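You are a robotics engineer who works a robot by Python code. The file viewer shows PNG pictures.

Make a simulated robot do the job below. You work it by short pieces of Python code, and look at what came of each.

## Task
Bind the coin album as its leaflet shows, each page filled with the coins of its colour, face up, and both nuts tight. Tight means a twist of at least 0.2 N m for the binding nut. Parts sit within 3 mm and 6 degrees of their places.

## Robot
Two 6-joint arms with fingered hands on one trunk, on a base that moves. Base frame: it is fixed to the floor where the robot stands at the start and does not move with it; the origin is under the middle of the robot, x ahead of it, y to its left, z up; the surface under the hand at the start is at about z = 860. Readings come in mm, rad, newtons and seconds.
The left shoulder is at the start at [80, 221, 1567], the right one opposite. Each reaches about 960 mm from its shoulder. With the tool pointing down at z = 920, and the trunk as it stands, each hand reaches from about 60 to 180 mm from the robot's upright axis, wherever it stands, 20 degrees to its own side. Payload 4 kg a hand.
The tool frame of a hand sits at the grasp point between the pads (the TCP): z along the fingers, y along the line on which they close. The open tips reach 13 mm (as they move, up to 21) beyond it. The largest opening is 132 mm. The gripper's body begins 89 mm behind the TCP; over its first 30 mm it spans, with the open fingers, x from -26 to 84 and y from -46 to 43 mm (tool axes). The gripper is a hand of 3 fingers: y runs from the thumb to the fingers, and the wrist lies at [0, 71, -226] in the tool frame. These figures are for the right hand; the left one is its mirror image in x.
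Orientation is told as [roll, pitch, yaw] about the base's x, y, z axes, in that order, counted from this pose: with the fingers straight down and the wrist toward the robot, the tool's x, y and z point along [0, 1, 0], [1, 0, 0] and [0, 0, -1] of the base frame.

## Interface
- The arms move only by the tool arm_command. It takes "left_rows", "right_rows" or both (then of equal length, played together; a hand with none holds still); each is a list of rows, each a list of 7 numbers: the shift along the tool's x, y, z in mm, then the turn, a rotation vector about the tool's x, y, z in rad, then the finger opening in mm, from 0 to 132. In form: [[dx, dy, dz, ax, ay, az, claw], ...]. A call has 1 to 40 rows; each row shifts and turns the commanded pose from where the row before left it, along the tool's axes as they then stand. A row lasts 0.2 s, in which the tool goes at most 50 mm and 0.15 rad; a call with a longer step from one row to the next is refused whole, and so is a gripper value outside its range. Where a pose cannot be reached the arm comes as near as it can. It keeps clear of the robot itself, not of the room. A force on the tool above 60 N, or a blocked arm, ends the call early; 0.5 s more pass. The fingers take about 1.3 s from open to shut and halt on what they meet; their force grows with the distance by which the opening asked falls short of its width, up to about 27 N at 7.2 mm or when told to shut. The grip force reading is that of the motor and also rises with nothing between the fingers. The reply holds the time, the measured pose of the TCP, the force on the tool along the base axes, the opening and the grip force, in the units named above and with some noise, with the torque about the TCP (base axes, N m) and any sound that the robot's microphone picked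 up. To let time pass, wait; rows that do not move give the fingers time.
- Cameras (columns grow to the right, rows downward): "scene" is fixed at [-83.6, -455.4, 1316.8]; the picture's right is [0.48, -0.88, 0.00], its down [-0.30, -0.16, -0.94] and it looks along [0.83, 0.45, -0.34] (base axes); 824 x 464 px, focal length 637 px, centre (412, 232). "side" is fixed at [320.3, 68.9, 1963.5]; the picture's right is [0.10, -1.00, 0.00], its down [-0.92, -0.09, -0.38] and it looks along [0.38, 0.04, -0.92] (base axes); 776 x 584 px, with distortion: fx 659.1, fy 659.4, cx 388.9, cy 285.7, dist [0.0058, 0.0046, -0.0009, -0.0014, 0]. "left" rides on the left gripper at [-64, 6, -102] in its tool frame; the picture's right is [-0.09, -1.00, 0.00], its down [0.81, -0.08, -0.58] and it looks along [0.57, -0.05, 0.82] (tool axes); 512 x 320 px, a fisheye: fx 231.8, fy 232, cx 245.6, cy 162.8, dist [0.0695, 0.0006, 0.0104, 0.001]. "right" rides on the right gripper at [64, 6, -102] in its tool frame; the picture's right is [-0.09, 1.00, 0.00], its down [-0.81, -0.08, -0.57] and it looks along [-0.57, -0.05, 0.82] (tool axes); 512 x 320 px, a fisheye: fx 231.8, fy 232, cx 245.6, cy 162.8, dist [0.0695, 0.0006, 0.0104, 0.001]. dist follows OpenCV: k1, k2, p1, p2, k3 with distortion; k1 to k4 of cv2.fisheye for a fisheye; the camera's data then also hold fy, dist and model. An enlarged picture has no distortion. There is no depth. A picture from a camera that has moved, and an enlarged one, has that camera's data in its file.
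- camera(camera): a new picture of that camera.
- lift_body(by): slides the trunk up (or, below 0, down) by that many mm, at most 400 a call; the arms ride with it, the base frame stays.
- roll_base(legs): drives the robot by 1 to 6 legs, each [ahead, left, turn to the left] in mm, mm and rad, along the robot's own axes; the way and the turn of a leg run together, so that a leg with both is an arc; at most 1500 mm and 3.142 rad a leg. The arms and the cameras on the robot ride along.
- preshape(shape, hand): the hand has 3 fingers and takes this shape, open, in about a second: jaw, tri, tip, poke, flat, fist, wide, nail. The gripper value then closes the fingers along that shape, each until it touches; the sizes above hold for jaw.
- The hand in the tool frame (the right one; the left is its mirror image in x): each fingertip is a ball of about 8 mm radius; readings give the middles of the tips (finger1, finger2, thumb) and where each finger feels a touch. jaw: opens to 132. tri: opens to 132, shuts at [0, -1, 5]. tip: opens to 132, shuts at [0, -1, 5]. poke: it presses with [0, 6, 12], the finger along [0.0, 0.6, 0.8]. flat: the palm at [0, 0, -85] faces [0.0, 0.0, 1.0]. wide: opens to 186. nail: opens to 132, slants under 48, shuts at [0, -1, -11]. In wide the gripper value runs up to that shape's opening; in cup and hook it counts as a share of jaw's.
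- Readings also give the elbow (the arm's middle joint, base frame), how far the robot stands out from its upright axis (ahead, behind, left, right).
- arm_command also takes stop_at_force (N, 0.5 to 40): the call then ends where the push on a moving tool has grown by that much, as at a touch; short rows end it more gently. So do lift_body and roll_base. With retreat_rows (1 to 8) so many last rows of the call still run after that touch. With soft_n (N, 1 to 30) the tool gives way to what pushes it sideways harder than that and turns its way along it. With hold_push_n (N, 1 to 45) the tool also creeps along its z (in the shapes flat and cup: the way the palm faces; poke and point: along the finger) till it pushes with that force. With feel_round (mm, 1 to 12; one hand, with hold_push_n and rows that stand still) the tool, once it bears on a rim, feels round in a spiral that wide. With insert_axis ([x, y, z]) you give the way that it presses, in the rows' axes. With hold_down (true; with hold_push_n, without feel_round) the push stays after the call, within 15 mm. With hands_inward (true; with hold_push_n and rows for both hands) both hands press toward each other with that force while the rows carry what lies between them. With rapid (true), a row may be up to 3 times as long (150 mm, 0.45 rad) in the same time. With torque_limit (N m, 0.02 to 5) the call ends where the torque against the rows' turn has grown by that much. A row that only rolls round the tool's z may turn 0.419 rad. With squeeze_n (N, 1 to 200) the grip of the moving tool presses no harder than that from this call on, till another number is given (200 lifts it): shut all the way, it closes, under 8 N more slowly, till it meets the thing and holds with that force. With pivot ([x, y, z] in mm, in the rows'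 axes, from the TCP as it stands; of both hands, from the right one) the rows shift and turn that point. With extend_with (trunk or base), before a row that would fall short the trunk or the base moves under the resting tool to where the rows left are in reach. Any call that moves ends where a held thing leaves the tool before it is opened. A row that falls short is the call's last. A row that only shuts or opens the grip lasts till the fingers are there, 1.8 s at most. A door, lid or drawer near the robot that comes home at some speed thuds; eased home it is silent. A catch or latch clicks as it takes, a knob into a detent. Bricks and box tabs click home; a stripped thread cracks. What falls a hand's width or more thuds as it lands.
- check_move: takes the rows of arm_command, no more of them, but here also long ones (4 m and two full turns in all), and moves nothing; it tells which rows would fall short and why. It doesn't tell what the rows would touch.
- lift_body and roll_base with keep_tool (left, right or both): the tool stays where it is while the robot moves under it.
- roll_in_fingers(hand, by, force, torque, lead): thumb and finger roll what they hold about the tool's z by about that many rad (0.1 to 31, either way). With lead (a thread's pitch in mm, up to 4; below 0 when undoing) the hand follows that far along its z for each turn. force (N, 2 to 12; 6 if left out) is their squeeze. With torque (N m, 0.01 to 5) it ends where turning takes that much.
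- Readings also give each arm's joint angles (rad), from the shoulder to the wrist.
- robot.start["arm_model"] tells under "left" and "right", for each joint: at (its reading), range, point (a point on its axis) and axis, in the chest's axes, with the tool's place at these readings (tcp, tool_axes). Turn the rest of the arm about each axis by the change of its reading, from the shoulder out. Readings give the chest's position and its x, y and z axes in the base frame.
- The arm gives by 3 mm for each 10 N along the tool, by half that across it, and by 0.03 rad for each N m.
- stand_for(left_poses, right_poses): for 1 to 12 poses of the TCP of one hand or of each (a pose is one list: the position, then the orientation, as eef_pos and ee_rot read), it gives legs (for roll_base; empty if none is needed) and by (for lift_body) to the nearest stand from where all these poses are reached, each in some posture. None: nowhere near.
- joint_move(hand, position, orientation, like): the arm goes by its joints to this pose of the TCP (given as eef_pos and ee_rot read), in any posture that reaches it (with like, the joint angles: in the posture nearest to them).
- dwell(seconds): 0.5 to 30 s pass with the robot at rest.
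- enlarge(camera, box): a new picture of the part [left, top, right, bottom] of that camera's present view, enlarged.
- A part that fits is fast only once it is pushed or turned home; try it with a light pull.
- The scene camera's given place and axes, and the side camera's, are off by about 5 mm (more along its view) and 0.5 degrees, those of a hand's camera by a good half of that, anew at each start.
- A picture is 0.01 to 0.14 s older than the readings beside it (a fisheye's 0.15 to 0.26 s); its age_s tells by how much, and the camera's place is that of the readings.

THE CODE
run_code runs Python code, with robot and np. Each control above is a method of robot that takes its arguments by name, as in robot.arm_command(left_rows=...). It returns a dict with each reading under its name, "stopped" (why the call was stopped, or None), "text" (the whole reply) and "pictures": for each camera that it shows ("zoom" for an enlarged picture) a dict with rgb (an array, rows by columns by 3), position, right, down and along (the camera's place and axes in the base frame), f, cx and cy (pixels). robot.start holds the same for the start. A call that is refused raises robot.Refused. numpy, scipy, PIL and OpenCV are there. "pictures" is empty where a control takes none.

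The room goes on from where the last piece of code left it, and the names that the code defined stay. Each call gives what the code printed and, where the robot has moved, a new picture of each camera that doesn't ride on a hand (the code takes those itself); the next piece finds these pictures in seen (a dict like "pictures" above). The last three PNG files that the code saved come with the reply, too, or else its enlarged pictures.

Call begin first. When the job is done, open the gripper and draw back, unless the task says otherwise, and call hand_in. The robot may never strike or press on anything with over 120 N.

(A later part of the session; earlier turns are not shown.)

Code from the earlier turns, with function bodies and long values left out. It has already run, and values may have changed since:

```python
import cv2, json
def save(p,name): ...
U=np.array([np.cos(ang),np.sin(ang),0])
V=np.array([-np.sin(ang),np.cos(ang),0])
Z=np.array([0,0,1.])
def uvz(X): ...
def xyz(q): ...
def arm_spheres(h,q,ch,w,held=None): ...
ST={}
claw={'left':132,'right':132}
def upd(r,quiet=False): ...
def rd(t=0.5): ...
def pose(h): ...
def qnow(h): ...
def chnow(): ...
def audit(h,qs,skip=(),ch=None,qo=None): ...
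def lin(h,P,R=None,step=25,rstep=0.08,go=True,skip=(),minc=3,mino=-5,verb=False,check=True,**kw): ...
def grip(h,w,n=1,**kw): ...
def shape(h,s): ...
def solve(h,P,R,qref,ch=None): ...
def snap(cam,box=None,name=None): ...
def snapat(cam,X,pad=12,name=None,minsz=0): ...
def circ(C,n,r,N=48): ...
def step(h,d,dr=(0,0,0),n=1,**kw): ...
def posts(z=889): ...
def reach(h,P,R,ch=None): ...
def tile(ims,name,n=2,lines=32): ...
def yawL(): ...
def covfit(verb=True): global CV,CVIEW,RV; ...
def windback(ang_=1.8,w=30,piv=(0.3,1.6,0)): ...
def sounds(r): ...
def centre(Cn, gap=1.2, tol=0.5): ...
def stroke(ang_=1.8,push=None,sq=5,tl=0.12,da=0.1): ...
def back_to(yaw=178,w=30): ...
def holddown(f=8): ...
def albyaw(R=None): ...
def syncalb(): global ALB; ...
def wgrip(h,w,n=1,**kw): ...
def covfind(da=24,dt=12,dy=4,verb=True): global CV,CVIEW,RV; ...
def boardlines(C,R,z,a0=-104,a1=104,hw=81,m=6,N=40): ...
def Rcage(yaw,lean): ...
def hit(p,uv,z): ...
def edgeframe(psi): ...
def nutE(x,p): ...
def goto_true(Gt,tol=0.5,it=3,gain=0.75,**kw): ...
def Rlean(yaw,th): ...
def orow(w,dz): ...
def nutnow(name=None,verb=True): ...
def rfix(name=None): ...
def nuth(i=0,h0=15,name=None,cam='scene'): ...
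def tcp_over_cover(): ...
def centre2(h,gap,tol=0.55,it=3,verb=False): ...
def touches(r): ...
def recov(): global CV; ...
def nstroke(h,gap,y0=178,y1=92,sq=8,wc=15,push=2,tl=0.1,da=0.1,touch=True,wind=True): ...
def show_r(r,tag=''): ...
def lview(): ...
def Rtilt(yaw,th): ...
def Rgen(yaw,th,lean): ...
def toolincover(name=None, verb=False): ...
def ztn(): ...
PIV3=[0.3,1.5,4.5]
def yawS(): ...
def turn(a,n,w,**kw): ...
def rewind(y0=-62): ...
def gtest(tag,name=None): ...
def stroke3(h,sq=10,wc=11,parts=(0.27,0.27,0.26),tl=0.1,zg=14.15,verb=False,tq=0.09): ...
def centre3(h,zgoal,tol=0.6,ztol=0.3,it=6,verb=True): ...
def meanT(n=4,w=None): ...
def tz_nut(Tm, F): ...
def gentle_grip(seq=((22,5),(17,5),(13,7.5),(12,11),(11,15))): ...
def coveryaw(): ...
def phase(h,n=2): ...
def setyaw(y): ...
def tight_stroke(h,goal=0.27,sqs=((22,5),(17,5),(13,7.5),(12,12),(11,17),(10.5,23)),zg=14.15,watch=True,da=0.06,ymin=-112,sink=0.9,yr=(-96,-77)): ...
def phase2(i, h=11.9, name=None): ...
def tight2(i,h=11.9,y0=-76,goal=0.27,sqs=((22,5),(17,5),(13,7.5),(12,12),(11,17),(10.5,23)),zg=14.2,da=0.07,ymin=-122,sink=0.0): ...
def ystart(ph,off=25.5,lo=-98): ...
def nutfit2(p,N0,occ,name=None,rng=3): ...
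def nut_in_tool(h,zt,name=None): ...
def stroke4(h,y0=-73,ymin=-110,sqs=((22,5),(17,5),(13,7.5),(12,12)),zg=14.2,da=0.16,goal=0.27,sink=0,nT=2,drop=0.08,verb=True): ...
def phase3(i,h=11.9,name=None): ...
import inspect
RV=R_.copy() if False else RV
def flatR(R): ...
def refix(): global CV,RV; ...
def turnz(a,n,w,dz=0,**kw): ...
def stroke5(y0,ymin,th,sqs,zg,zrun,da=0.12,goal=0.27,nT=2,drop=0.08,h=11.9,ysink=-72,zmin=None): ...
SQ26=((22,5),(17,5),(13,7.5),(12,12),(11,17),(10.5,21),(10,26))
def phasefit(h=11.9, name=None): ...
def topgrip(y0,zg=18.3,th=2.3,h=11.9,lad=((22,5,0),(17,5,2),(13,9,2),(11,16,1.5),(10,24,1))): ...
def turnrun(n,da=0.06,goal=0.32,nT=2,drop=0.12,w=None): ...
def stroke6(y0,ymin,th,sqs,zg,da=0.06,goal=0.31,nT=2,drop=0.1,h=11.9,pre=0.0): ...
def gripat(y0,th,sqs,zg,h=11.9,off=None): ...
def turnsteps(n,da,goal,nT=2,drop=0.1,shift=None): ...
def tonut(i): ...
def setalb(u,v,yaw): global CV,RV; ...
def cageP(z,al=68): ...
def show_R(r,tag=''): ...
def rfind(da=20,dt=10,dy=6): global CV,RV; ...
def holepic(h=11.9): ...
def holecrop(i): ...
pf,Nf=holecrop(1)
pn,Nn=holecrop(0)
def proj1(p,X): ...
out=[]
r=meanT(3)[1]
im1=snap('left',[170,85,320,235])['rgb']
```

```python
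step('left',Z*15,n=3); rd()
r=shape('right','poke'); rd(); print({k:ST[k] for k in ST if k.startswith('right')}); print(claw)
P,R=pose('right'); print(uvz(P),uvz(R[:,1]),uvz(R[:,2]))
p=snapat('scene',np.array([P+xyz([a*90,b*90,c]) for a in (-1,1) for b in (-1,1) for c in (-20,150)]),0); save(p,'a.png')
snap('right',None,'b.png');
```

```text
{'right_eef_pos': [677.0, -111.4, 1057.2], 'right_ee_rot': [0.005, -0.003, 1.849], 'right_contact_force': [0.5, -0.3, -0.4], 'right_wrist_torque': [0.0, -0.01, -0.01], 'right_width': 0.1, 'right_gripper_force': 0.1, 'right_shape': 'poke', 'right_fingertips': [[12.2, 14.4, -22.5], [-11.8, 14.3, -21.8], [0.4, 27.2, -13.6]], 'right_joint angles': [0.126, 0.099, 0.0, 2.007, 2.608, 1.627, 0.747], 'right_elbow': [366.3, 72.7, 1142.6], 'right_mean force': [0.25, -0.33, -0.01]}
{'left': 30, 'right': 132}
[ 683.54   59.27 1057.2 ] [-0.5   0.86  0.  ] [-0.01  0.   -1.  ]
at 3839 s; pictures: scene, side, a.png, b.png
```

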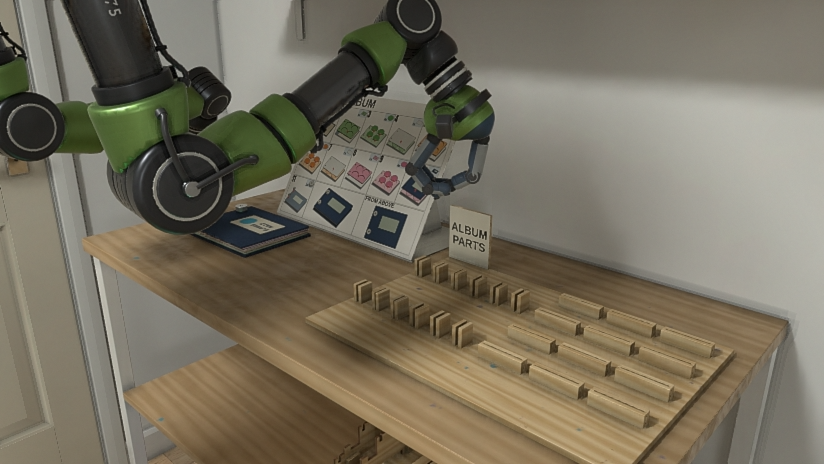

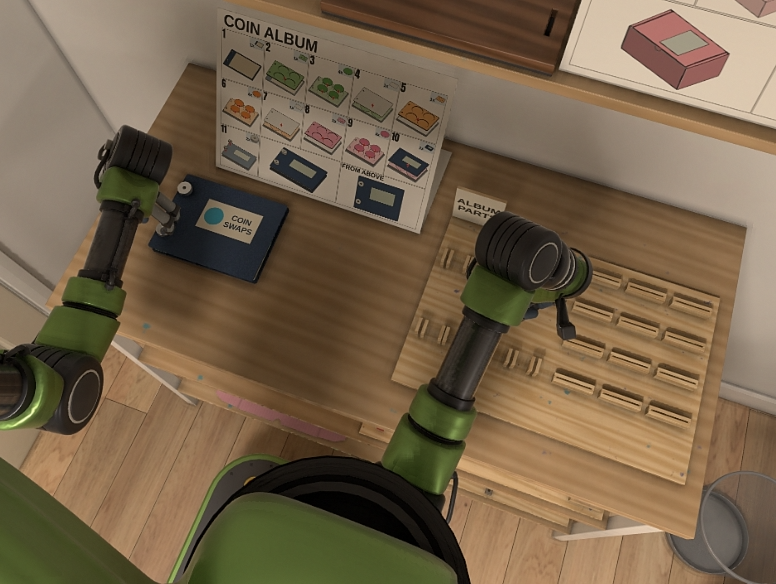

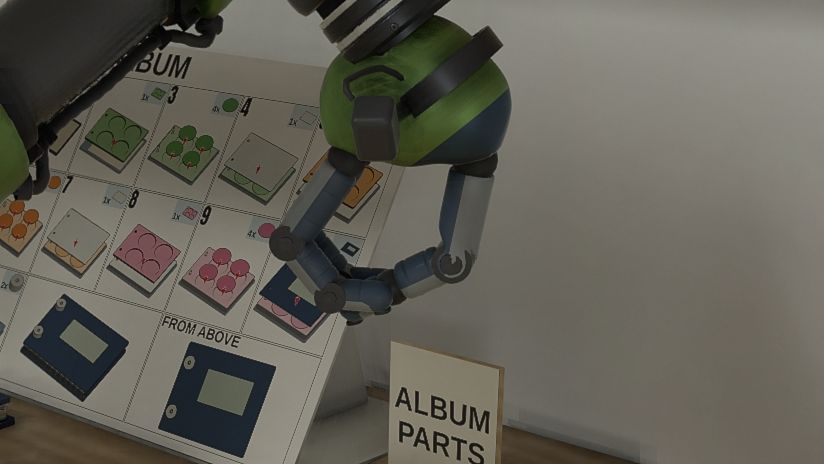

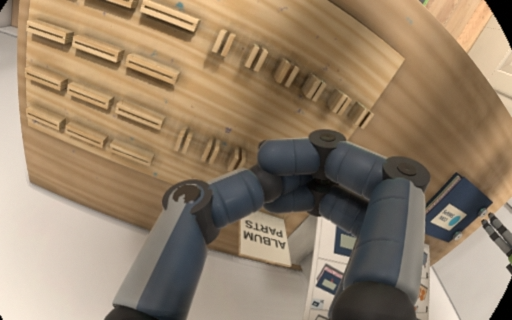

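```python
r=shape('right','jaw'); rd(); print(ST['right_fingertips'],ST['right_width'])
r=wgrip('right',60,n=2,squeeze_n=27); print(r['right_fingertips'],r['right_width'])
r=shape('right','poke'); rd(); print(ST['right_fingertips'],ST['right_width'],r['text'][:300])
P,R=pose('right')
p=snapat('scene',np.array([P+xyz([a*90,b*90,c]) for a in (-1,1) for b in (-1,1) for c in (-20,150)]),0); save(p,'a.png')
```

```text
[[11.8, 73.4, 5.3], [-12.3, 73.0, 5.7], [-0.4, -75.3, 4.0]] 131.4
[[11.9, 37.6, 4.9], [-11.7, 38.7, 4.9], [0.5, -38.8, 3.7]] 59.6
[[11.4, 13.5, -22.1], [-11.6, 13.8, -22.6], [0.1, 26.4, -13.9]] 0.0 t: 3843.9
left_eef_pos: [836.2, 540.0, 921.7]
left_ee_rot: [0.004, -0.048, -1.788]
left_contact_force: [-0.2, 0.2, 0.4]
left_wrist_torque: [0.03, -0.02, -0.04]
left_width: 30.8
left_gripper_force: 0.1
left_shape: jaw
left_fingertips: [[-12.0, 23.0, 4.8], [12.6, 22.7, 4.8], [0.3, -24.0, 4.5]]
left_jo
at 3844 s; pictures: scene, side, a.png
```

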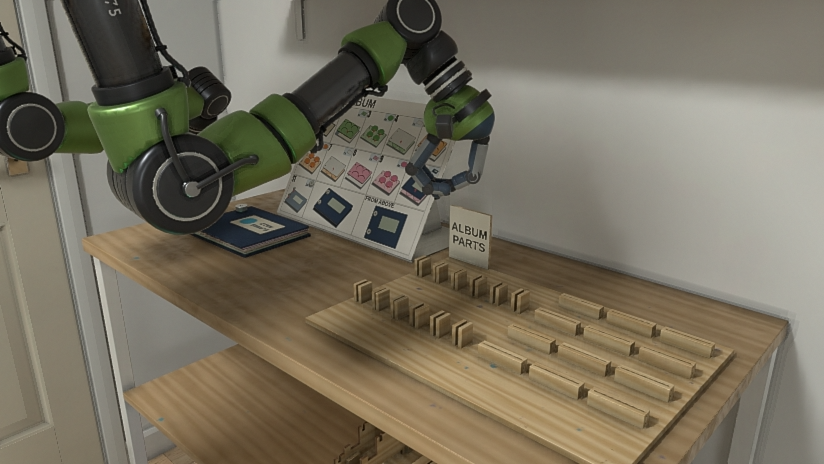

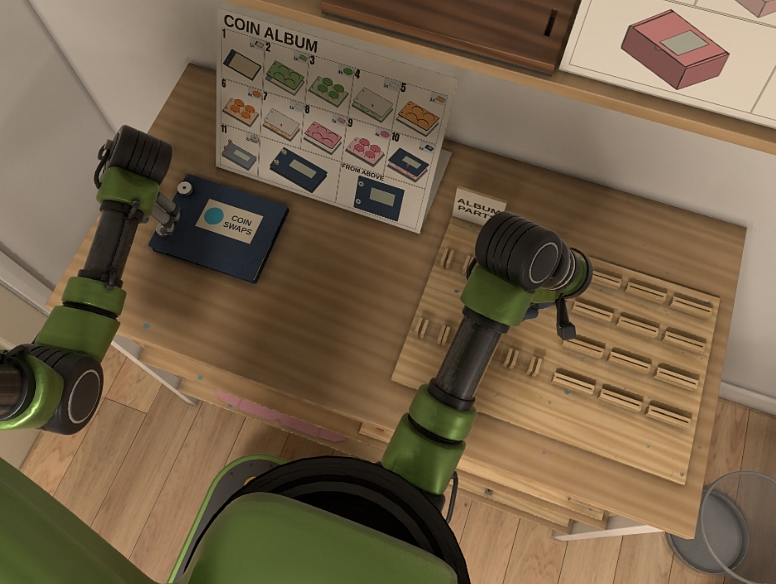

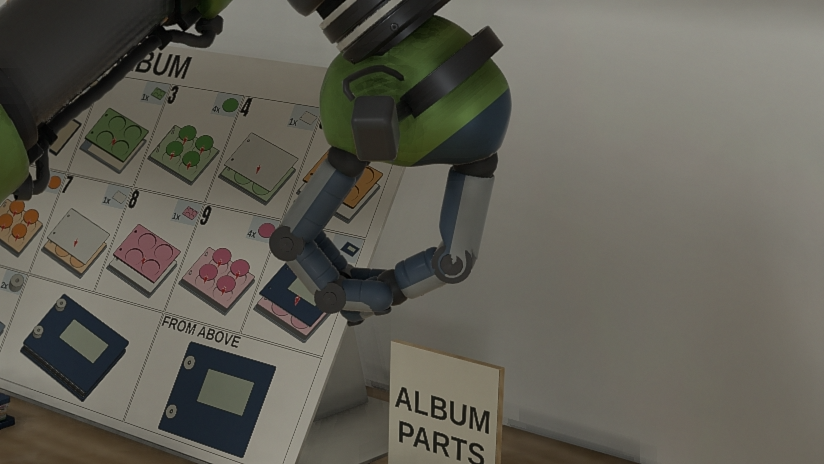

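```python
r=shape('right','tip'); r=wgrip('right',4,n=2); rd(); FT=np.array(ST['right_fingertips']); print(FT,ST['right_width'])
def Rpress(head,lean):
    # hand comes from direction 'head' (deg from +U toward +V; -90 = from -v), fingers on the low side
    a=np.radians(head); hdir=U*np.cos(a)+V*np.sin(a); l=np.radians(lean)
    z=-hdir*np.sin(l)-Z*np.cos(l); y=hdir*np.cos(l)-Z*np.sin(l); return np.array([np.cross(y,z),y,z]).T
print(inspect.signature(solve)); 
qr=qnow('right'); ch=chnow()
for i in (0,1):
    ql={}
    for y in (-72,-90,-112):
        o=solve('left',posts(897)[1-i]+xyz([0,2,0]),Rtilt(y,2.7),qnow('left')); ql[y]=o
    if i==0: print(ql[-90])
    for head in (-70,-80,-90,-100,-110,-120):
        for lean in (30,40):
            R=Rpress(head,lean); tip=FT[:2].mean(0); P=posts(894.8+8)[i]-R@tip
            o=reach('right',P,R)
            if i==0 and head==-70 and lean==30: print(o)
```

```text
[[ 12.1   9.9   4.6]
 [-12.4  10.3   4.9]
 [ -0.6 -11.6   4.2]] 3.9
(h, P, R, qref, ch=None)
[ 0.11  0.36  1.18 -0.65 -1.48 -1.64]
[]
at 3851 s; pictures: scene, side
```

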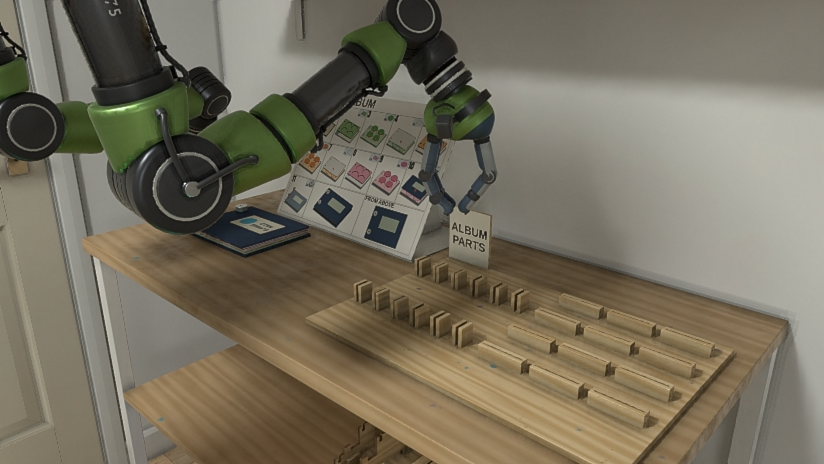

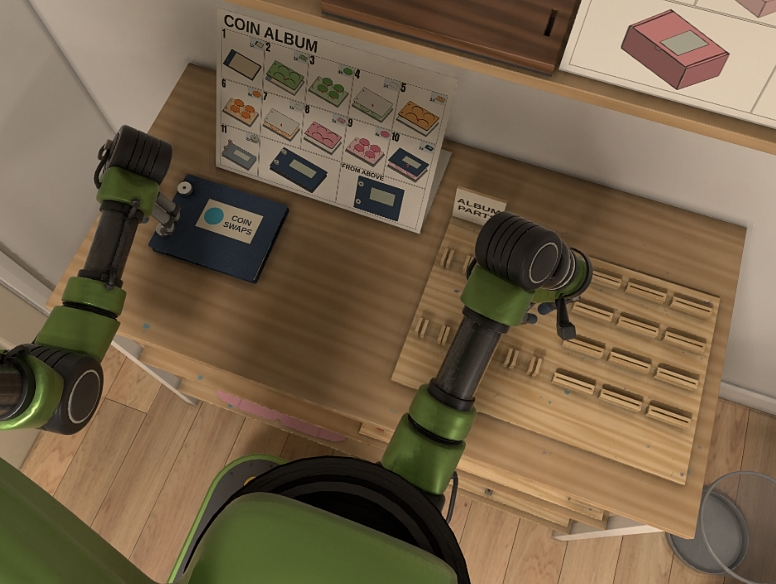

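```python
r=shape('right','jaw'); r=wgrip('right',4,n=2); rd(); FT=np.array(ST['right_fingertips']); print(FT)
from scipy.spatial.transform import Rotation as Rot_
def Rp2(head,lean,roll): return Rpress(head,lean)@Rot_.from_rotvec([0,0,np.radians(roll)]).as_matrix()
def pressP(i,R,dz=0):
    tips=FT@R.T; k=np.argmin(tips[:,2]); return posts(894.8+8+dz)[i]-tips[k],k,np.sort(tips[:,2])[1]-tips[k,2]
import time; t0=time.time()
ch=chnow(); CAND={0:[],1:[]}
for i in (0,1):
    sl=np.vstack([arm_spheres('left',solve('left',posts(897)[1-i]+xyz([0,2,0]),Rtilt(y,2.7),qnow('left')),ch,30,None) for y in (-72,-90,-112)])
    for head in (-60,-75,-90,-105,-120,-135):
        for lean in (25,35,45,55):
            for roll in range(-180,180,30):
                R=Rp2(head,lean,roll); P,k,gap=pressP(i,R)
                if gap<3: continue
                q=solve('right',P,R,qnow('right')) if False else None
                for q in reach('right',P,R)[:4]:
                    q=np.array(q[0] if isinstance(q,tuple) else q)
                    sr=arm_spheres('right',q,ch,4,None)
                    d=(np.linalg.norm(sr[:,None,:3]-sl[None,:,:3],axis=2)-sr[:,None,3]-sl[None,:,3]).min()
                    CAND[i].append((round(d,1),head,lean,roll,k,round(gap,1),q))
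        if time.time()-t0>100: print('cut',i,head); break
    CAND[i].sort(key=lambda c:-c[0]); print(i,len(CAND[i]))
    for c in CAND[i][:12]: print(c[:6],c[6].round(2),audit('right',[c[6]],skip=('posts',)))
```

```text
[[ 12.5   9.3   6. ]
 [-12.2  10.1   5.8]
 [  0.1 -10.9   3.7]]
0 82
(np.float64(17.8), -135, 55, -90, np.int64(1), np.float64(11.3)) [-0.86  0.43  0.83 -1.91  0.69 -2.66] {'room': (9.5, 'album', 10), 'other': (-16.6, (4, 0)), 'body': 66.3, 'margin': 0.34, 'minJ6': 0.69}
(np.float64(16.4), -120, 55, -90, np.int64(1), np.float64(11.3)) [-0.77  0.53  0.67 -1.88  0.98 -2.88] {'room': (9.5, 'album', 10), 'other': (-14.2, (4, 0)), 'body': 76.7, 'margin': 0.12, 'minJ6': 0.98}
(np.float64(15.3), -120, 55, -30, np.int64(1), np.float64(10.6)) [-0.79  0.48  0.58 -0.93  0.77 -2.79] {'room': (8.9, 'album', 11), 'other': (-7.5, (17, 12)), 'body': 72.9, 'margin': 0.21, 'minJ6': 0.77}
(np.float64(12.5), -135, 55, -60, np.int64(1), np.float64(17.7)) [-0.87  0.41  0.78 -1.27  0.54 -2.83] {'room': (9.2, 'album', 10), 'other': (-11.7, (7, 6)), 'body': 66.3, 'margin': 0.18, 'minJ6': 0.54}
(np.float64(9.0), -135, 45, -30, np.int64(1), np.float64(9.1)) [-0.9   0.4   0.84 -0.89  0.28 -2.67] {'room': (9.1, 'album', 10), 'other': (-8.0, (11, 10)), 'body': 63.8, 'margin': 0.33, 'minJ6': 0.28}
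(np.float64(6.9), -120, 55, 60, np.int64(0), np.float64(17.3)) [-1.    0.41  0.78  1.29  0.56  2.82] {'room': (9.2, 'album', 6), 'other': (-13.8, (16, 8)), 'body': 56.3, 'margin': 0.19, 'minJ6': 0.56}
(np.float64(6.2), -120, 45, -30, np.int64(1), np.float64(9.1)) [-0.8   0.46  0.73 -1.28  0.6  -2.38] {'room': (9.1, 'album', 10), 'other': (-9.0, (17, 13)), 'body': 71.6, 'margin': 0.62, 'minJ6': 0.6}
(np.float64(5.1), -135, 55, 30, np.int64(0), np.float64(9.7)) [-1.07  0.49  0.57  0.94  0.79  2.78] {'room': (8.5, 'album', 7), 'other': (-14.0, (17, 12)), 'body': 42.7, 'margin': 0.22, 'minJ6': 0.79}
(np.float64(4.1), -105, 55, 60, np.int64(0), np.float64(17.3)) [-0.89  0.4   0.8   0.72  0.26 -3.01] {'room': (9.2, 'album', 6), 'other': (-9.8, (17, 8)), 'body': 65.1, 'margin': -0.01, 'minJ6': 0.26}
(np.float64(4.0), -120, 55, -60, np.int64(1), np.float64(17.7)) [-0.76  0.51  0.61 -1.42  0.88 -2.82] {'room': (9.2, 'album', 10), 'other': (-10.4, (7, 6)), 'body': 76.7, 'margin': 0.19, 'minJ6': 0.88}
(np.float64(2.3), -105, 55, 90, np.int64(0), np.float64(11.5)) [-0.9   0.41  0.86  2.05  0.39  2.39] {'room': (9.9, 'album', 6), 'other': (-10.4, (7, 10)), 'body': 63.1, 'margin': 0.61, 'minJ6': 0.39}
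(np.float64(1.7), -120, 45, -90, np.int64(1), np.float64(10.2)) [-0.78  0.59  0.65 -2.05  1.04 -2.64] {'room': (9.6, 'album', 10), 'other': (-36.8, (4, 0)), 'body': 78.2, 'margin': 0.37, 'minJ6': 1.04}
1 0
at 3858 s; pictures: scene, side
```

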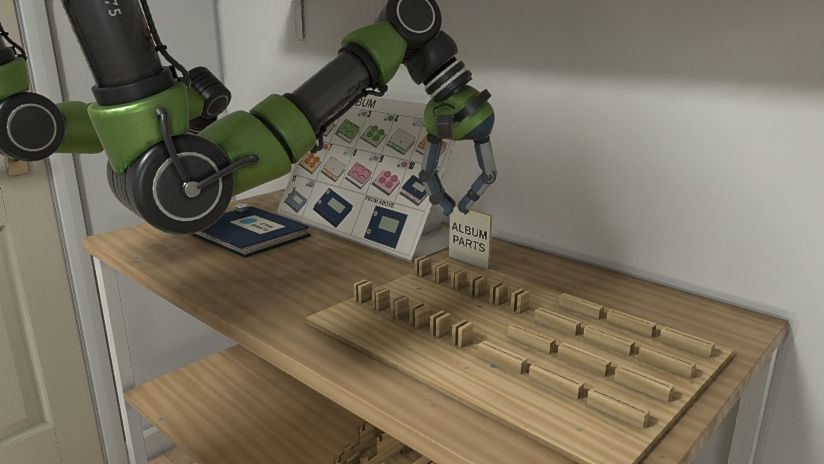

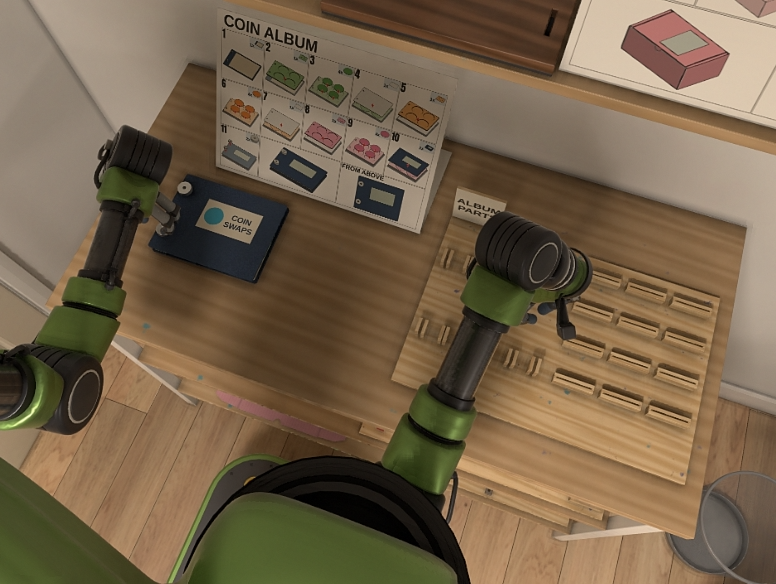

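```python
tonut(1)
if gripat(-71,2.0,SQ26,14.0):
    r=step('left',-Z*1.2,n=2); show_r(r,'dn')
    print(turnsteps(10,0.045,0.36,nT=1,shift=-Z*0.35))
im1=snap('left',[170,85,320,235])['rgb']
r=step('left',Z*2.5,n=2); show_r(r,'up')
grip('left',30); step('left',Z*max(0,23-ztn()),n=3); rd(); lin('left',pose('left')[0],Rtilt(-88,2.7),minc=0,mino=10); rd(); phasefit(); covfit(); syncalb(); save(im1,'a.png')
```

```text
phase 16.8 inl 101 med 0.35 top [767.9 724.8 895.3]
START yaw -70.9 zt 13.8 z 898.1 err [-0.2  0.2  0.2]
    grip Tz 0.077 w 17.5 gf 25.8 F [0.3, -0.8, 6.9] z 902.8 [[-8.0, 10.2, 10.9], [7.1, 11.3, 12.5], [3.3, -11.3, 9.9]]
dn t 3877.6 w 17.5 gf 26.1 F [0.2, 0.2, 9.9] T [-0.02, 0.03, 0.08] z 902.7 [11.1, 12.4, 10.2] RF [-0.7, 0.4, 0.3]  []
    -72.8 Tz 0.27 w 17.6 gf 25.7 F [-1.6, -1.6, 10.8] z 902.7 [(-7.8, 11.7), (6.9, 11.8), (3.4, 10.5)] RF [0.1, 0.9, -0.3]  []
    -75.2 Tz 0.28 w 17.6 gf 25.5 F [-1.1, -0.5, 12.5] z 902.7 [(-8.3, 11.2), (7.0, 11.8), (3.3, 9.1)] RF [-0.5, -0.4, 0.0]  []
    -77.7 Tz 0.3 w 17.6 gf 26.2 F [-1.7, -1.0, 13.1] z 902.7 [(-7.9, 11.1), (7.1, 11.8), (2.7, 9.8)] RF [-0.4, -0.1, -0.2]  []
    -80.4 Tz 0.295 w 17.6 gf 26.2 F [0.5, -0.9, 11.6] z 902.7 [(-7.9, 11.0), (6.8, 11.7), (3.1, 9.8)] RF [-0.9, -0.3, 0.2]  []
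    -83.0 Tz 0.325 w 17.7 gf 25.9 F [-0.7, 0.5, 14.7] z 902.7 [(-8.4, 11.0), (6.8, 11.6), (2.8, 10.0)] RF [1.0, 0.6, -0.6]  []
    -85.5 Tz 0.31 w 17.5 gf 25.1 F [-1.2, -0.1, 14.1] z 903.0 [(-7.6, 11.1), (6.4, 12.3), (2.7, 10.8)] RF [-0.1, 0.5, -0.2]  []
    -88.3 Tz 0.315 w 17.5 gf 26.1 F [0.4, 0.1, 14.4] z 903.0 [(-7.5, 10.8), (7.3, 11.9), (2.2, 9.7)] RF [0.2, -0.3, 1.0]  []
    -90.7 Tz 0.29 w 17.6 gf 26.1 F [-3.3, -1.4, 17.2] z 903.0 [(-8.6, 10.6), (7.1, 12.2), (3.4, 9.7)] RF [-0.9, 0.7, 0.0]  []
    -93.5 Tz 0.3 w 17.6 gf 26.1 F [-1.9, -0.8, 16.2] z 903.0 [(-8.0, 11.0), (7.5, 11.8), (2.5, 10.2)] RF [0.3, -0.3, 1.0]  []
    -96.3 Tz 0.33 w 18.0 gf 26.3 F [-2.1, -0.7, 16.9] z 902.6 [(-7.8, 11.4), (7.3, 11.6), (2.0, 10.3)] RF [0.0, 0.3, 0.1]  []
('ok', 0.33)
up t 3888.6 w 18.0 gf 26.1 F [0.0, -0.4, 12.6] T [-0.01, -0.03, 0.32] z 902.7 [11.4, 11.8, 9.9] RF [0.4, 0.2, -1.2]  []
  phase 24.2 inl 106 med 0.36 top [768.3 725.3 895.3]
  cover [722.39 636.54] yaw -0.11 233 0.15
at 3893 s; pictures: scene, side, a.png
```

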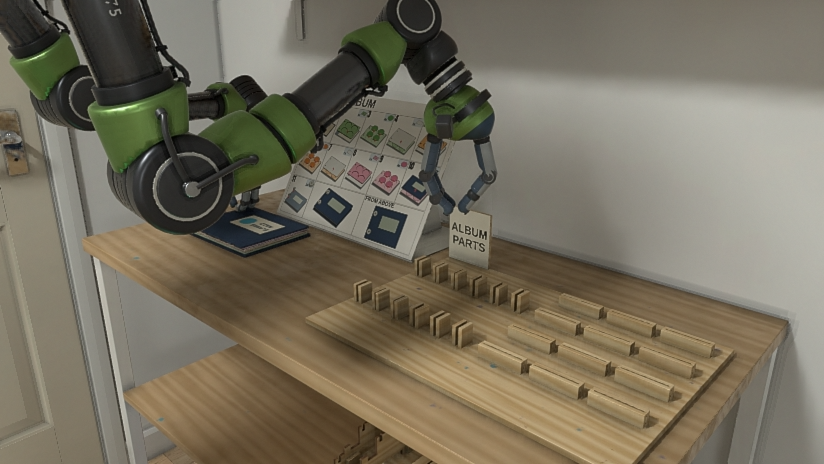

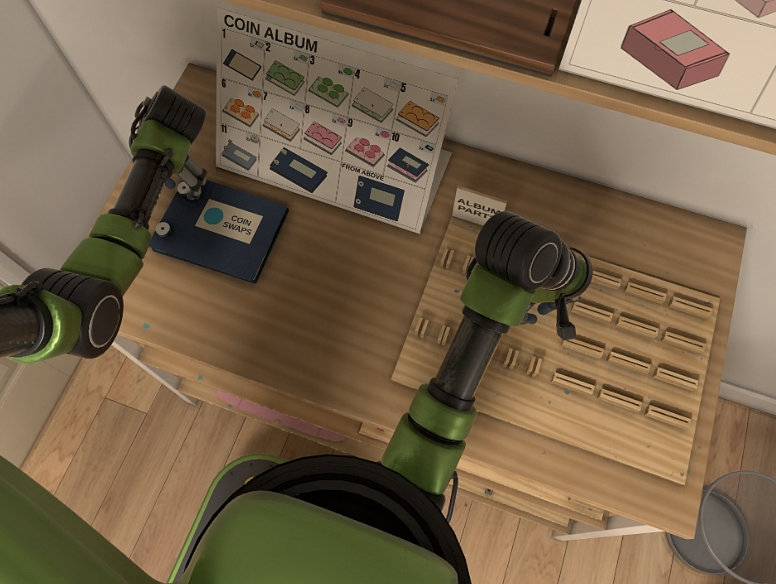

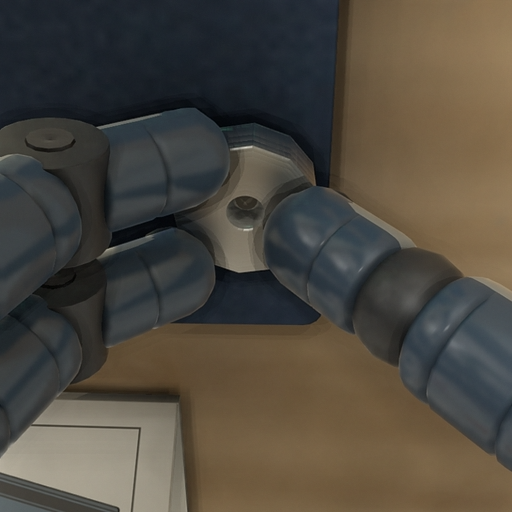

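```python
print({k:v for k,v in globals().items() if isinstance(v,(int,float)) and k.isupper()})
def release(up=0):
    if up: r=step('left',Z*up,n=3)
    grip('left',30); step('left',Z*max(0,23-ztn()),n=3); rd()
    if abs(yawS()+90)>8: lin('left',pose('left')[0],Rtilt(-90,2.7),minc=0,mino=10); rd()
    ph,N=phasefit(); covfit(); syncalb(); print('  REL',round((ph-albyaw(RV))%30,1)); return ph
tonut(0)
if gripat(-98,2.0,SQ26,14.3):
    r=step('left',-Z*1.5,n=2); show_r(r,'dn')
    print(turnsteps(6,0.035,0.38,nT=2,shift=-Z*0.3))
im1=snap('left',[170,85,320,235])['rgb']
release(2.5); save(im1,'a.png')
```

```text
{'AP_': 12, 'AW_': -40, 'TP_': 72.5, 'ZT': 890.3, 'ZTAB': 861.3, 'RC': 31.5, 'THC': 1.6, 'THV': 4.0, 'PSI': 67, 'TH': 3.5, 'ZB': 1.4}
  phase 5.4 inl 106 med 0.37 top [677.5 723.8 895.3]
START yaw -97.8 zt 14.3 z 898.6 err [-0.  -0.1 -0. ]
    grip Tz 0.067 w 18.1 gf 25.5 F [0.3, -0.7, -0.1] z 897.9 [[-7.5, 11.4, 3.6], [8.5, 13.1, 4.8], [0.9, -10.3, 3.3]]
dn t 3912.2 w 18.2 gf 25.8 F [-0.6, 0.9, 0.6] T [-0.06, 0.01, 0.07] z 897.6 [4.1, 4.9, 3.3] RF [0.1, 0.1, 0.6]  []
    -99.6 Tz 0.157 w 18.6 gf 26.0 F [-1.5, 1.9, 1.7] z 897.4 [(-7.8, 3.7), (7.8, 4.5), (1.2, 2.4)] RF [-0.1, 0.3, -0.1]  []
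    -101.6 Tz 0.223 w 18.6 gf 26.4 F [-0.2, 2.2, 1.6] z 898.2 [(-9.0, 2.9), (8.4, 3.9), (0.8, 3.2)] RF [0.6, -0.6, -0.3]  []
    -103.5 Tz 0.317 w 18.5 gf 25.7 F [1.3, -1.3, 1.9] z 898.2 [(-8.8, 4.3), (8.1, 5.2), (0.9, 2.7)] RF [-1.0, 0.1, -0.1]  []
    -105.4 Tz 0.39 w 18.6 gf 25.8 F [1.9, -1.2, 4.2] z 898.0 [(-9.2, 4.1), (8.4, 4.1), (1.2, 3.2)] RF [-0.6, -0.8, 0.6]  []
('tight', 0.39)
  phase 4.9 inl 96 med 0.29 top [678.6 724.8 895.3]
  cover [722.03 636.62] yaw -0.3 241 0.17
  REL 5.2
at 3924 s; pictures: scene, side, a.png
```

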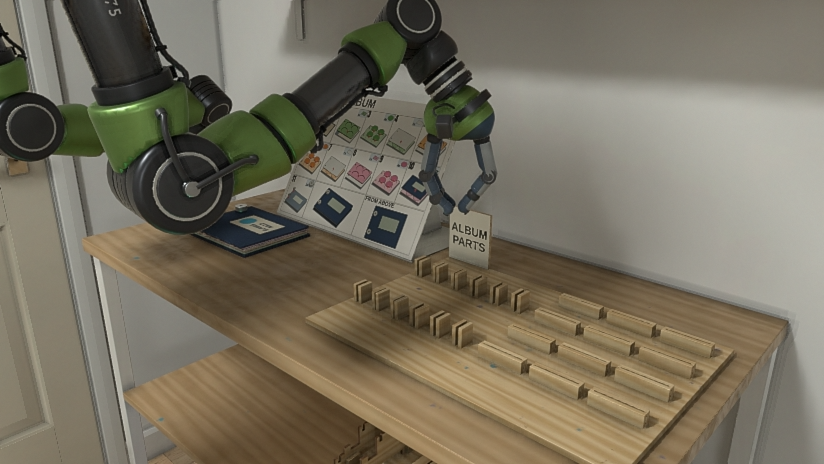

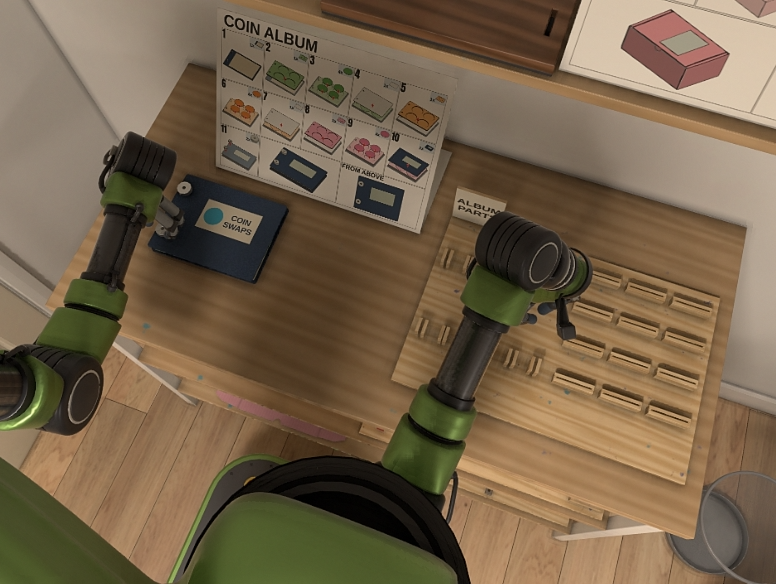

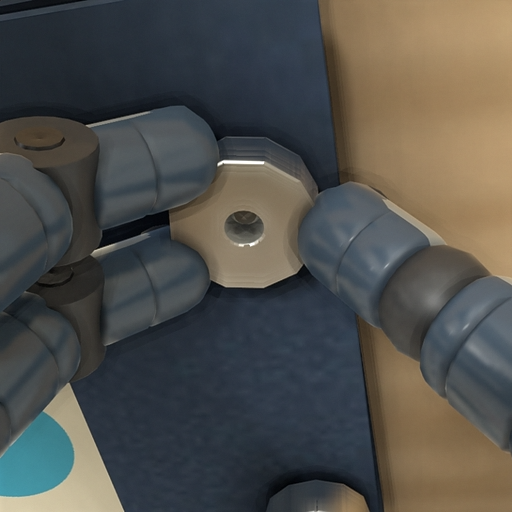

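```python
SQ15=((22,5),(17,5),(13,7.5),(12,12),(11.5,15))
CURVE=[]
def sweep(a_tot,da=0.12,nT=3,goal=0.3,tag='',shift=None):
    n=int(round(abs(a_tot)/np.degrees(abs(da)))); da=np.sign(a_tot)*abs(da); out=[]
    for k in range(n):
        R=pose('left')[1]; ax=R.T@(-Z); m=max(2,int(round(abs(da)/0.045))); d=np.zeros(3) if shift is None else R.T@shift/m
        r=upd(robot.arm_command(left_rows=[[*map(float,d),*map(float,ax*da/m),claw['left']]]*m,pivot=PIV3,torque_limit=0.3))
        Tm,r2=meanT(nT); tz=(nT*Tm[2]+r['left_wrist_torque'][2])/(nT+1); out.append((yawS(),tz))
        print('   ',round(yawS(),1),'Tz',round(tz,3),'w',r2['left_width'],'gf',r2['left_gripper_force'],'F',r2['left_contact_force'],'z',r2['left_eef_pos'][2],[x and x[2] for x in (r2.get('left_touch') or [])],(r['stopped'] or '')[:100],sounds(r)[:-1])
        if r['stopped'] or r2['left_width']<14.0 or abs(tz)>goal: break
    CURVE.append((tag,out)); return out
if gripat(-133,0.5,SQ15,14.2): sweep(-76,tag='near back 1')
release()
```

```text
START yaw -133.1 zt 13.8 z 898.1 err [-0.4  0.1  0.4]
    grip Tz -0.03 w 17.3 gf 14.9 F [0.3, -0.5, -0.1] z 897.7 [[-7.8, 11.3, 5.3], [8.5, 12.5, 4.8], [0.2, -8.6, 2.5]]
    -126.9 Tz -0.145 w 17.3 gf 14.4 F [-1.9, 0.7, -1.0] z 897.9 [5.1, 4.7, 3.1]  []
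    -119.7 Tz -0.115 w 17.2 gf 14.7 F [-1.5, -0.8, 0.6] z 898.8 [5.1, 5.3, 2.9]  []
    -112.8 Tz -0.105 w 17.2 gf 15.2 F [-1.2, 1.3, -0.2] z 899.3 [5.4, 4.8, 2.8]  []
    -106.0 Tz -0.08 w 17.2 gf 15.0 F [0.3, -0.6, 0.4] z 899.4 [4.8, 5.4, 2.7]  []
    -99.0 Tz -0.108 w 16.8 gf 15.5 F [-0.2, 0.4, -0.8] z 899.0 [4.5, 5.1, 3.0]  []
    -92.2 Tz -0.095 w 16.8 gf 15.2 F [0.1, -2.0, -1.2] z 898.9 [5.1, 5.3, 2.5]  []
    -85.1 Tz -0.06 w 16.7 gf 14.6 F [-1.6, 1.2, 0.6] z 898.0 [5.4, 5.3, 2.7]  []
    -78.6 Tz -0.078 w 16.7 gf 15.1 F [-0.2, -1.0, -0.9] z 899.4 [4.8, 4.9, 3.5]  []
    -71.6 Tz -0.055 w 16.7 gf 14.7 F [-0.3, 1.0, -0.6] z 898.3 [5.5, 4.4, 4.2]  []
    -64.6 Tz -0.078 w 16.7 gf 15.1 F [0.3, -0.8, -0.5] z 898.8 [5.4, 5.0, 4.0]  []
    -57.6 Tz -0.05 w 16.7 gf 15.3 F [-1.4, 1.5, 1.0] z 898.2 [5.2, 4.7, 3.4]  []
  phase 18.5 inl 106 med 0.18 top [679.4 725.5 895.3]
  cover [723.36 637.57] yaw -0.08 239 0.17
  REL 18.5
at 3972 s; pictures: scene, side, 5693_zoom.png, 5751_zoom.png, 5752_zoom.png
```

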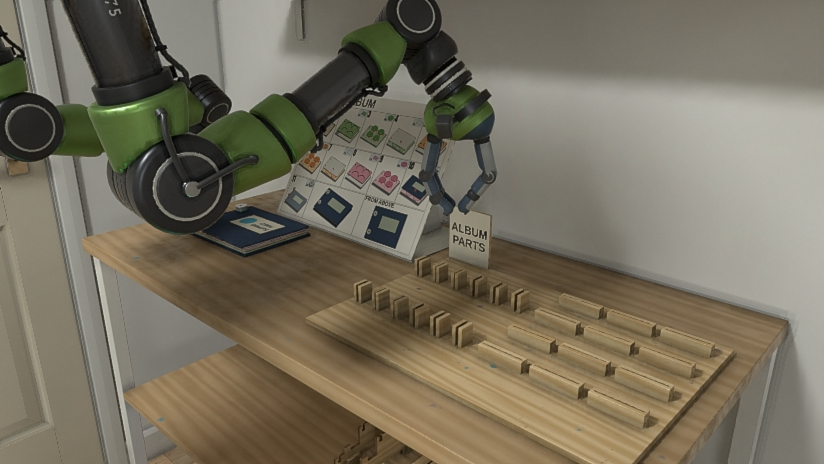

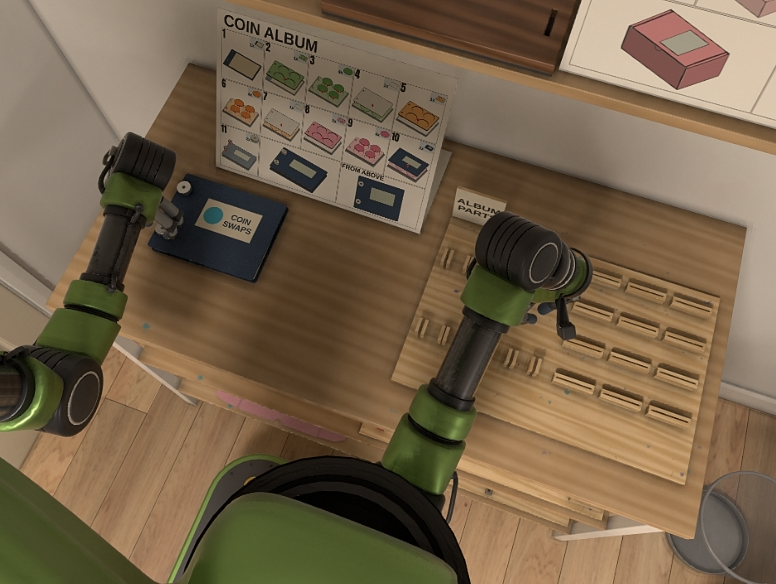

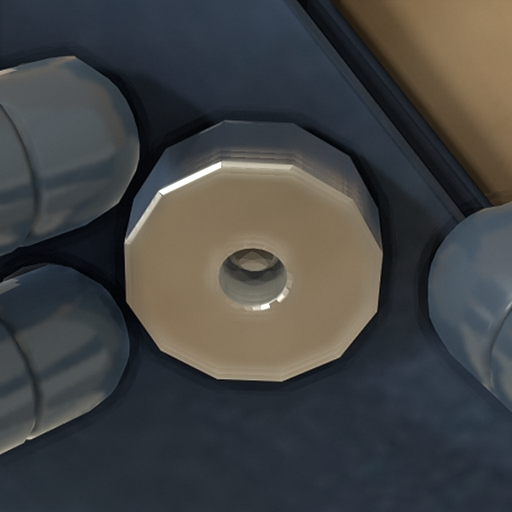

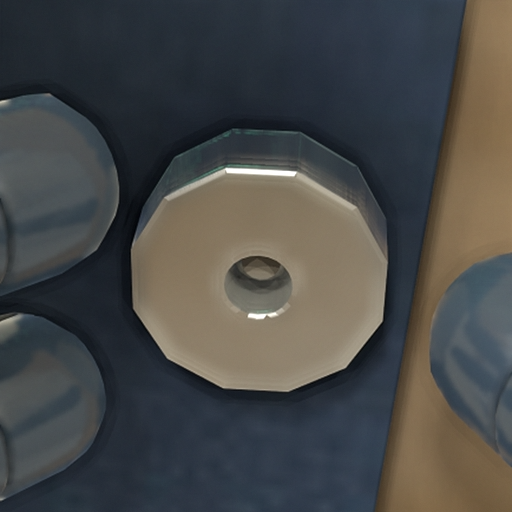

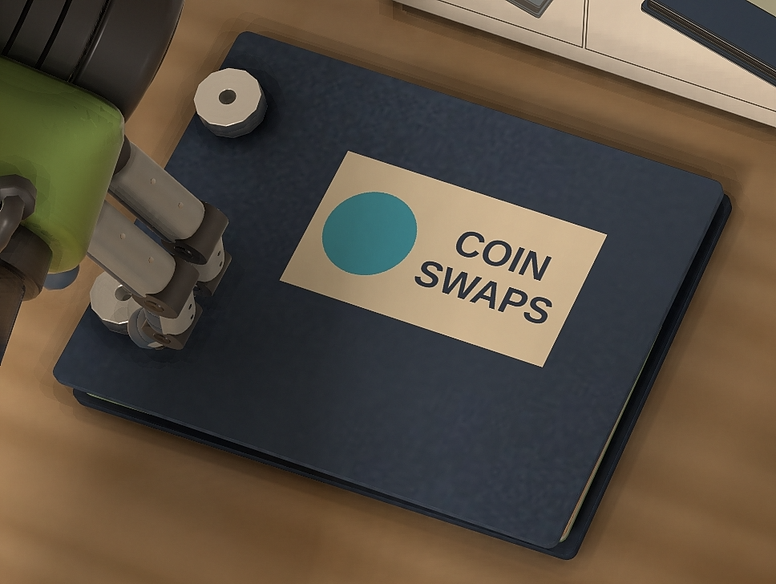

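```python
if gripat(-139,0.5,SQ15,14.3): sweep(-83,tag='near back 2')
release()
pn2,Nn2=holecrop(0)
```

```text
START yaw -138.7 zt 14.3 z 898.6 err [-0.4 -0.3 -0. ]
    grip Tz -0.07 w 18.7 gf 15.4 F [0.2, -0.8, -0.8] z 897.9 [[-7.1, 13.3, 5.2], [9.1, 11.9, 4.9], [-0.5, -10.2, 3.5]]
    -132.1 Tz -0.032 w 18.6 gf 14.9 F [-0.2, -0.1, 0.7] z 898.5 [5.2, 5.3, 3.2]  []
    -125.3 Tz -0.048 w 18.6 gf 14.5 F [0.2, -0.5, -0.5] z 898.5 [4.7, 4.9, 2.9]  []
    -118.3 Tz -0.018 w 18.2 gf 15.2 F [0.4, -1.1, -0.3] z 899.0 [4.8, 4.2, 3.8]  []
    -111.5 Tz -0.028 w 16.8 gf 15.0 F [0.5, -0.9, 0.3] z 897.8 [4.5, 4.4, 4.8]  []
    -104.5 Tz -0.042 w 16.6 gf 14.9 F [0.7, -0.4, -1.1] z 898.5 [4.5, 5.1, 4.1]  []
    -97.8 Tz -0.04 w 16.9 gf 14.7 F [-0.4, 1.2, -1.0] z 898.9 [4.8, 5.3, 4.0]  []
    -90.7 Tz -0.04 w 16.9 gf 15.0 F [1.0, -0.9, -0.3] z 898.9 [5.0, 4.7, 3.5]  []
    -83.9 Tz -0.03 w 16.9 gf 14.9 F [0.1, 1.8, -0.2] z 898.8 [4.8, 4.9, 4.6]  []
    -77.1 Tz -0.025 w 16.9 gf 15.3 F [0.3, 1.5, 0.5] z 899.2 [5.2, 4.9, 4.1]  []
    -70.3 Tz -0.028 w 17.0 gf 15.0 F [0.7, -1.3, 0.0] z 899.3 [4.9, 5.7, 3.8]  []
    -63.2 Tz -0.038 w 17.0 gf 14.5 F [0.4, -1.0, -0.1] z 899.5 [4.8, 4.9, 3.4]  []
    -56.7 Tz -0.012 w 17.0 gf 14.6 F [0.6, -0.4, 0.6] z 898.7 [5.1, 4.7, 4.2]  []
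  phase 15.6 inl 106 med 0.2 top [681.5 725.4 895.3]
  cover [725.33 638.38] yaw -0.04 231 0.21
  REL 15.6
  phase 15.5 inl 106 med 0.39 top [680.7 725.6 896.2]
   view [ 0.5  -0.01 -0.86] 134.4 1910.0
at 4024 s; pictures: scene, side, 5846_zoom.png, 5847_zoom.png, 5848_zoom.png
```

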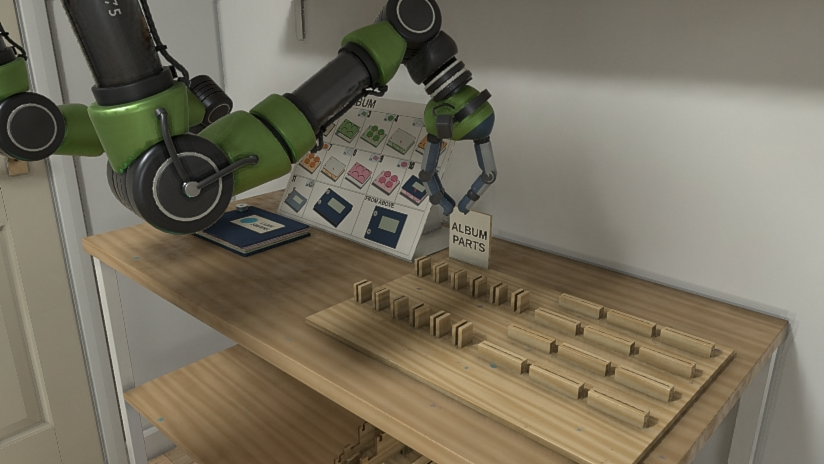

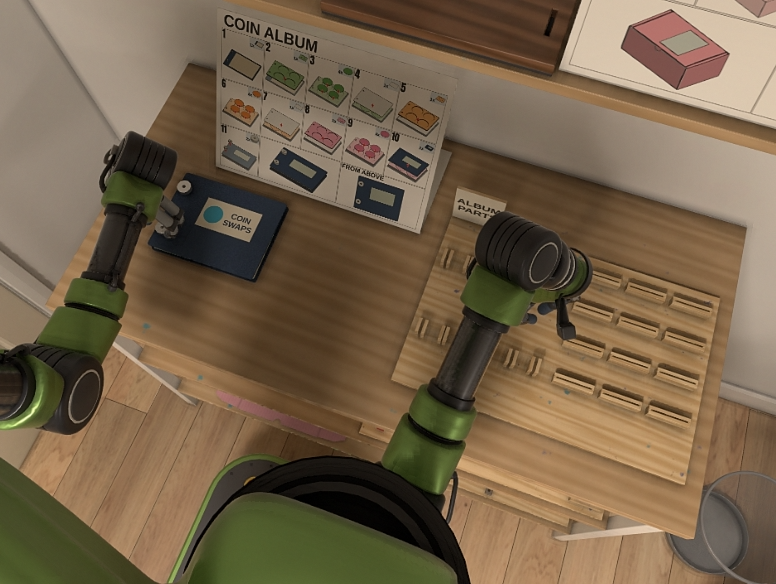

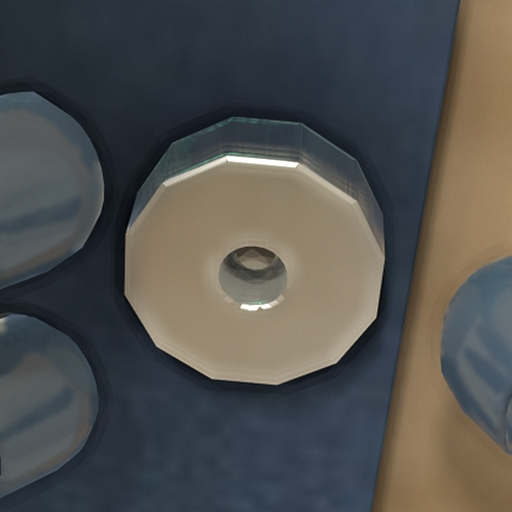

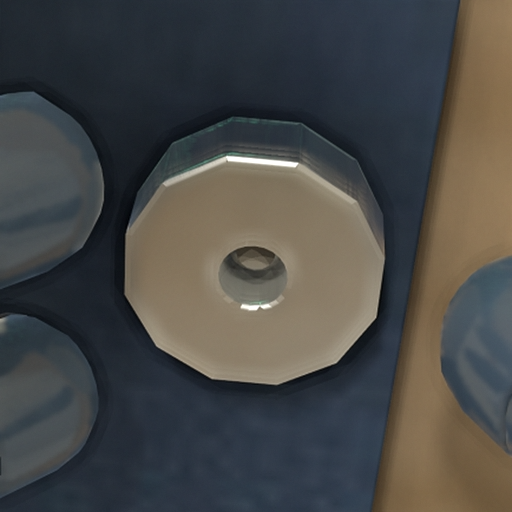

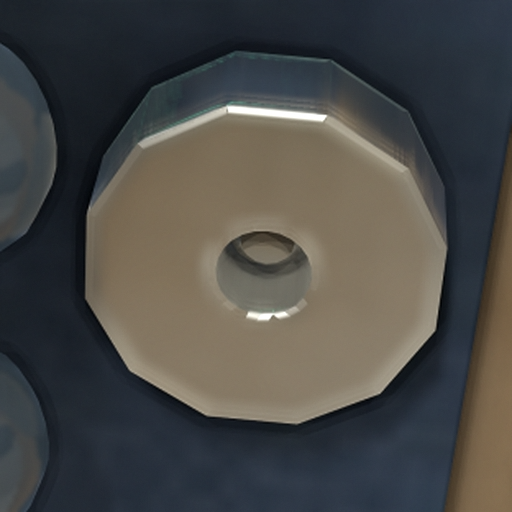

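```python
pf2,Nf2=holecrop(1)
def hcrop(p,N):
    c=proj1(p,N); s=5*np.linalg.norm(N-p['position'])/136; M=np.array([[s,0,300-s*c[0]],[0,s,300-s*c[1]]]); im=cv2.warpAffine(p['rgb'],M,(600,600),flags=cv2.INTER_CUBIC)
    return np.clip((im.astype(float)-30)*1.7,0,255).astype(np.uint8)
tile([hcrop(*a) for a in ((pn,Nn),(pn2,Nn2),(pf,Nf),(pf2,Nf2))],'b.png',n=2,lines=50)
if gripat(-93,2.0,SQ26,13.8):
    r=step('left',-Z*1.5,n=2); show_r(r,'dn')
    print(turnsteps(5,0.035,0.39,nT=6,shift=-Z*0.3))
release(2.5)
```

```text
phase 24.1 inl 100 med 0.24 top [771.1 726.7 895.3]
   view [ 0.5  -0.02 -0.87] 135.7 1910.0
START yaw -93.3 zt 13.6 z 897.9 err [0.2 0.4 0.2]
    grip Tz 0.077 w 17.5 gf 26.2 F [1.3, -0.6, 0.7] z 898.0 [[-8.6, 11.2, 3.8], [8.3, 13.4, 5.1], [0.2, -8.7, 3.2]]
dn t 4041.0 w 17.5 gf 26.1 F [1.3, 0.3, 0.4] T [-0.04, 0.0, 0.08] z 898.0 [3.7, 5.2, 2.8] RF [-0.3, -0.2, 0.4]  []
    -94.9 Tz 0.147 w 17.5 gf 26.0 F [2.0, -0.4, 0.0] z 897.8 [(-8.5, 3.8), (8.1, 5.1), (0.9, 2.8)] RF [-0.5, -0.1, -1.0]  []
    -96.9 Tz 0.259 w 17.6 gf 26.1 F [1.6, -0.9, 0.7] z 897.8 [(-8.7, 4.6), (7.7, 5.3), (0.8, 3.4)] RF [-0.6, -0.8, -0.3]  []
    -98.6 Tz 0.291 w 17.7 gf 26.1 F [1.7, -1.0, 3.5] z 896.3 [(-9.4, 4.8), (7.9, 4.3), (1.0, 2.8)] RF [-0.4, -0.3, 0.3]  []
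    -100.3 Tz 0.33 w 17.7 gf 26.1 F [1.3, -0.3, 3.7] z 896.3 [(-8.8, 3.8), (7.6, 5.5), (1.1, 3.0)] RF [0.3, 0.1, 0.2]  []
    -103.0 Tz 0.299 w 17.6 gf 25.6 F [0.5, -0.3, 4.0] z 896.2 [(-8.9, 3.6), (8.1, 3.4), (1.3, 3.1)] RF [0.2, 0.1, 1.4]  []
('ok', 0.33)
  phase 18.1 inl 97 med 0.3 top [770.2 726.8 895.3]
  cover [724.05 638.36] yaw -0.13 226 0.15
  REL 18.3
at 4060 s; pictures: scene, side, b.png
```

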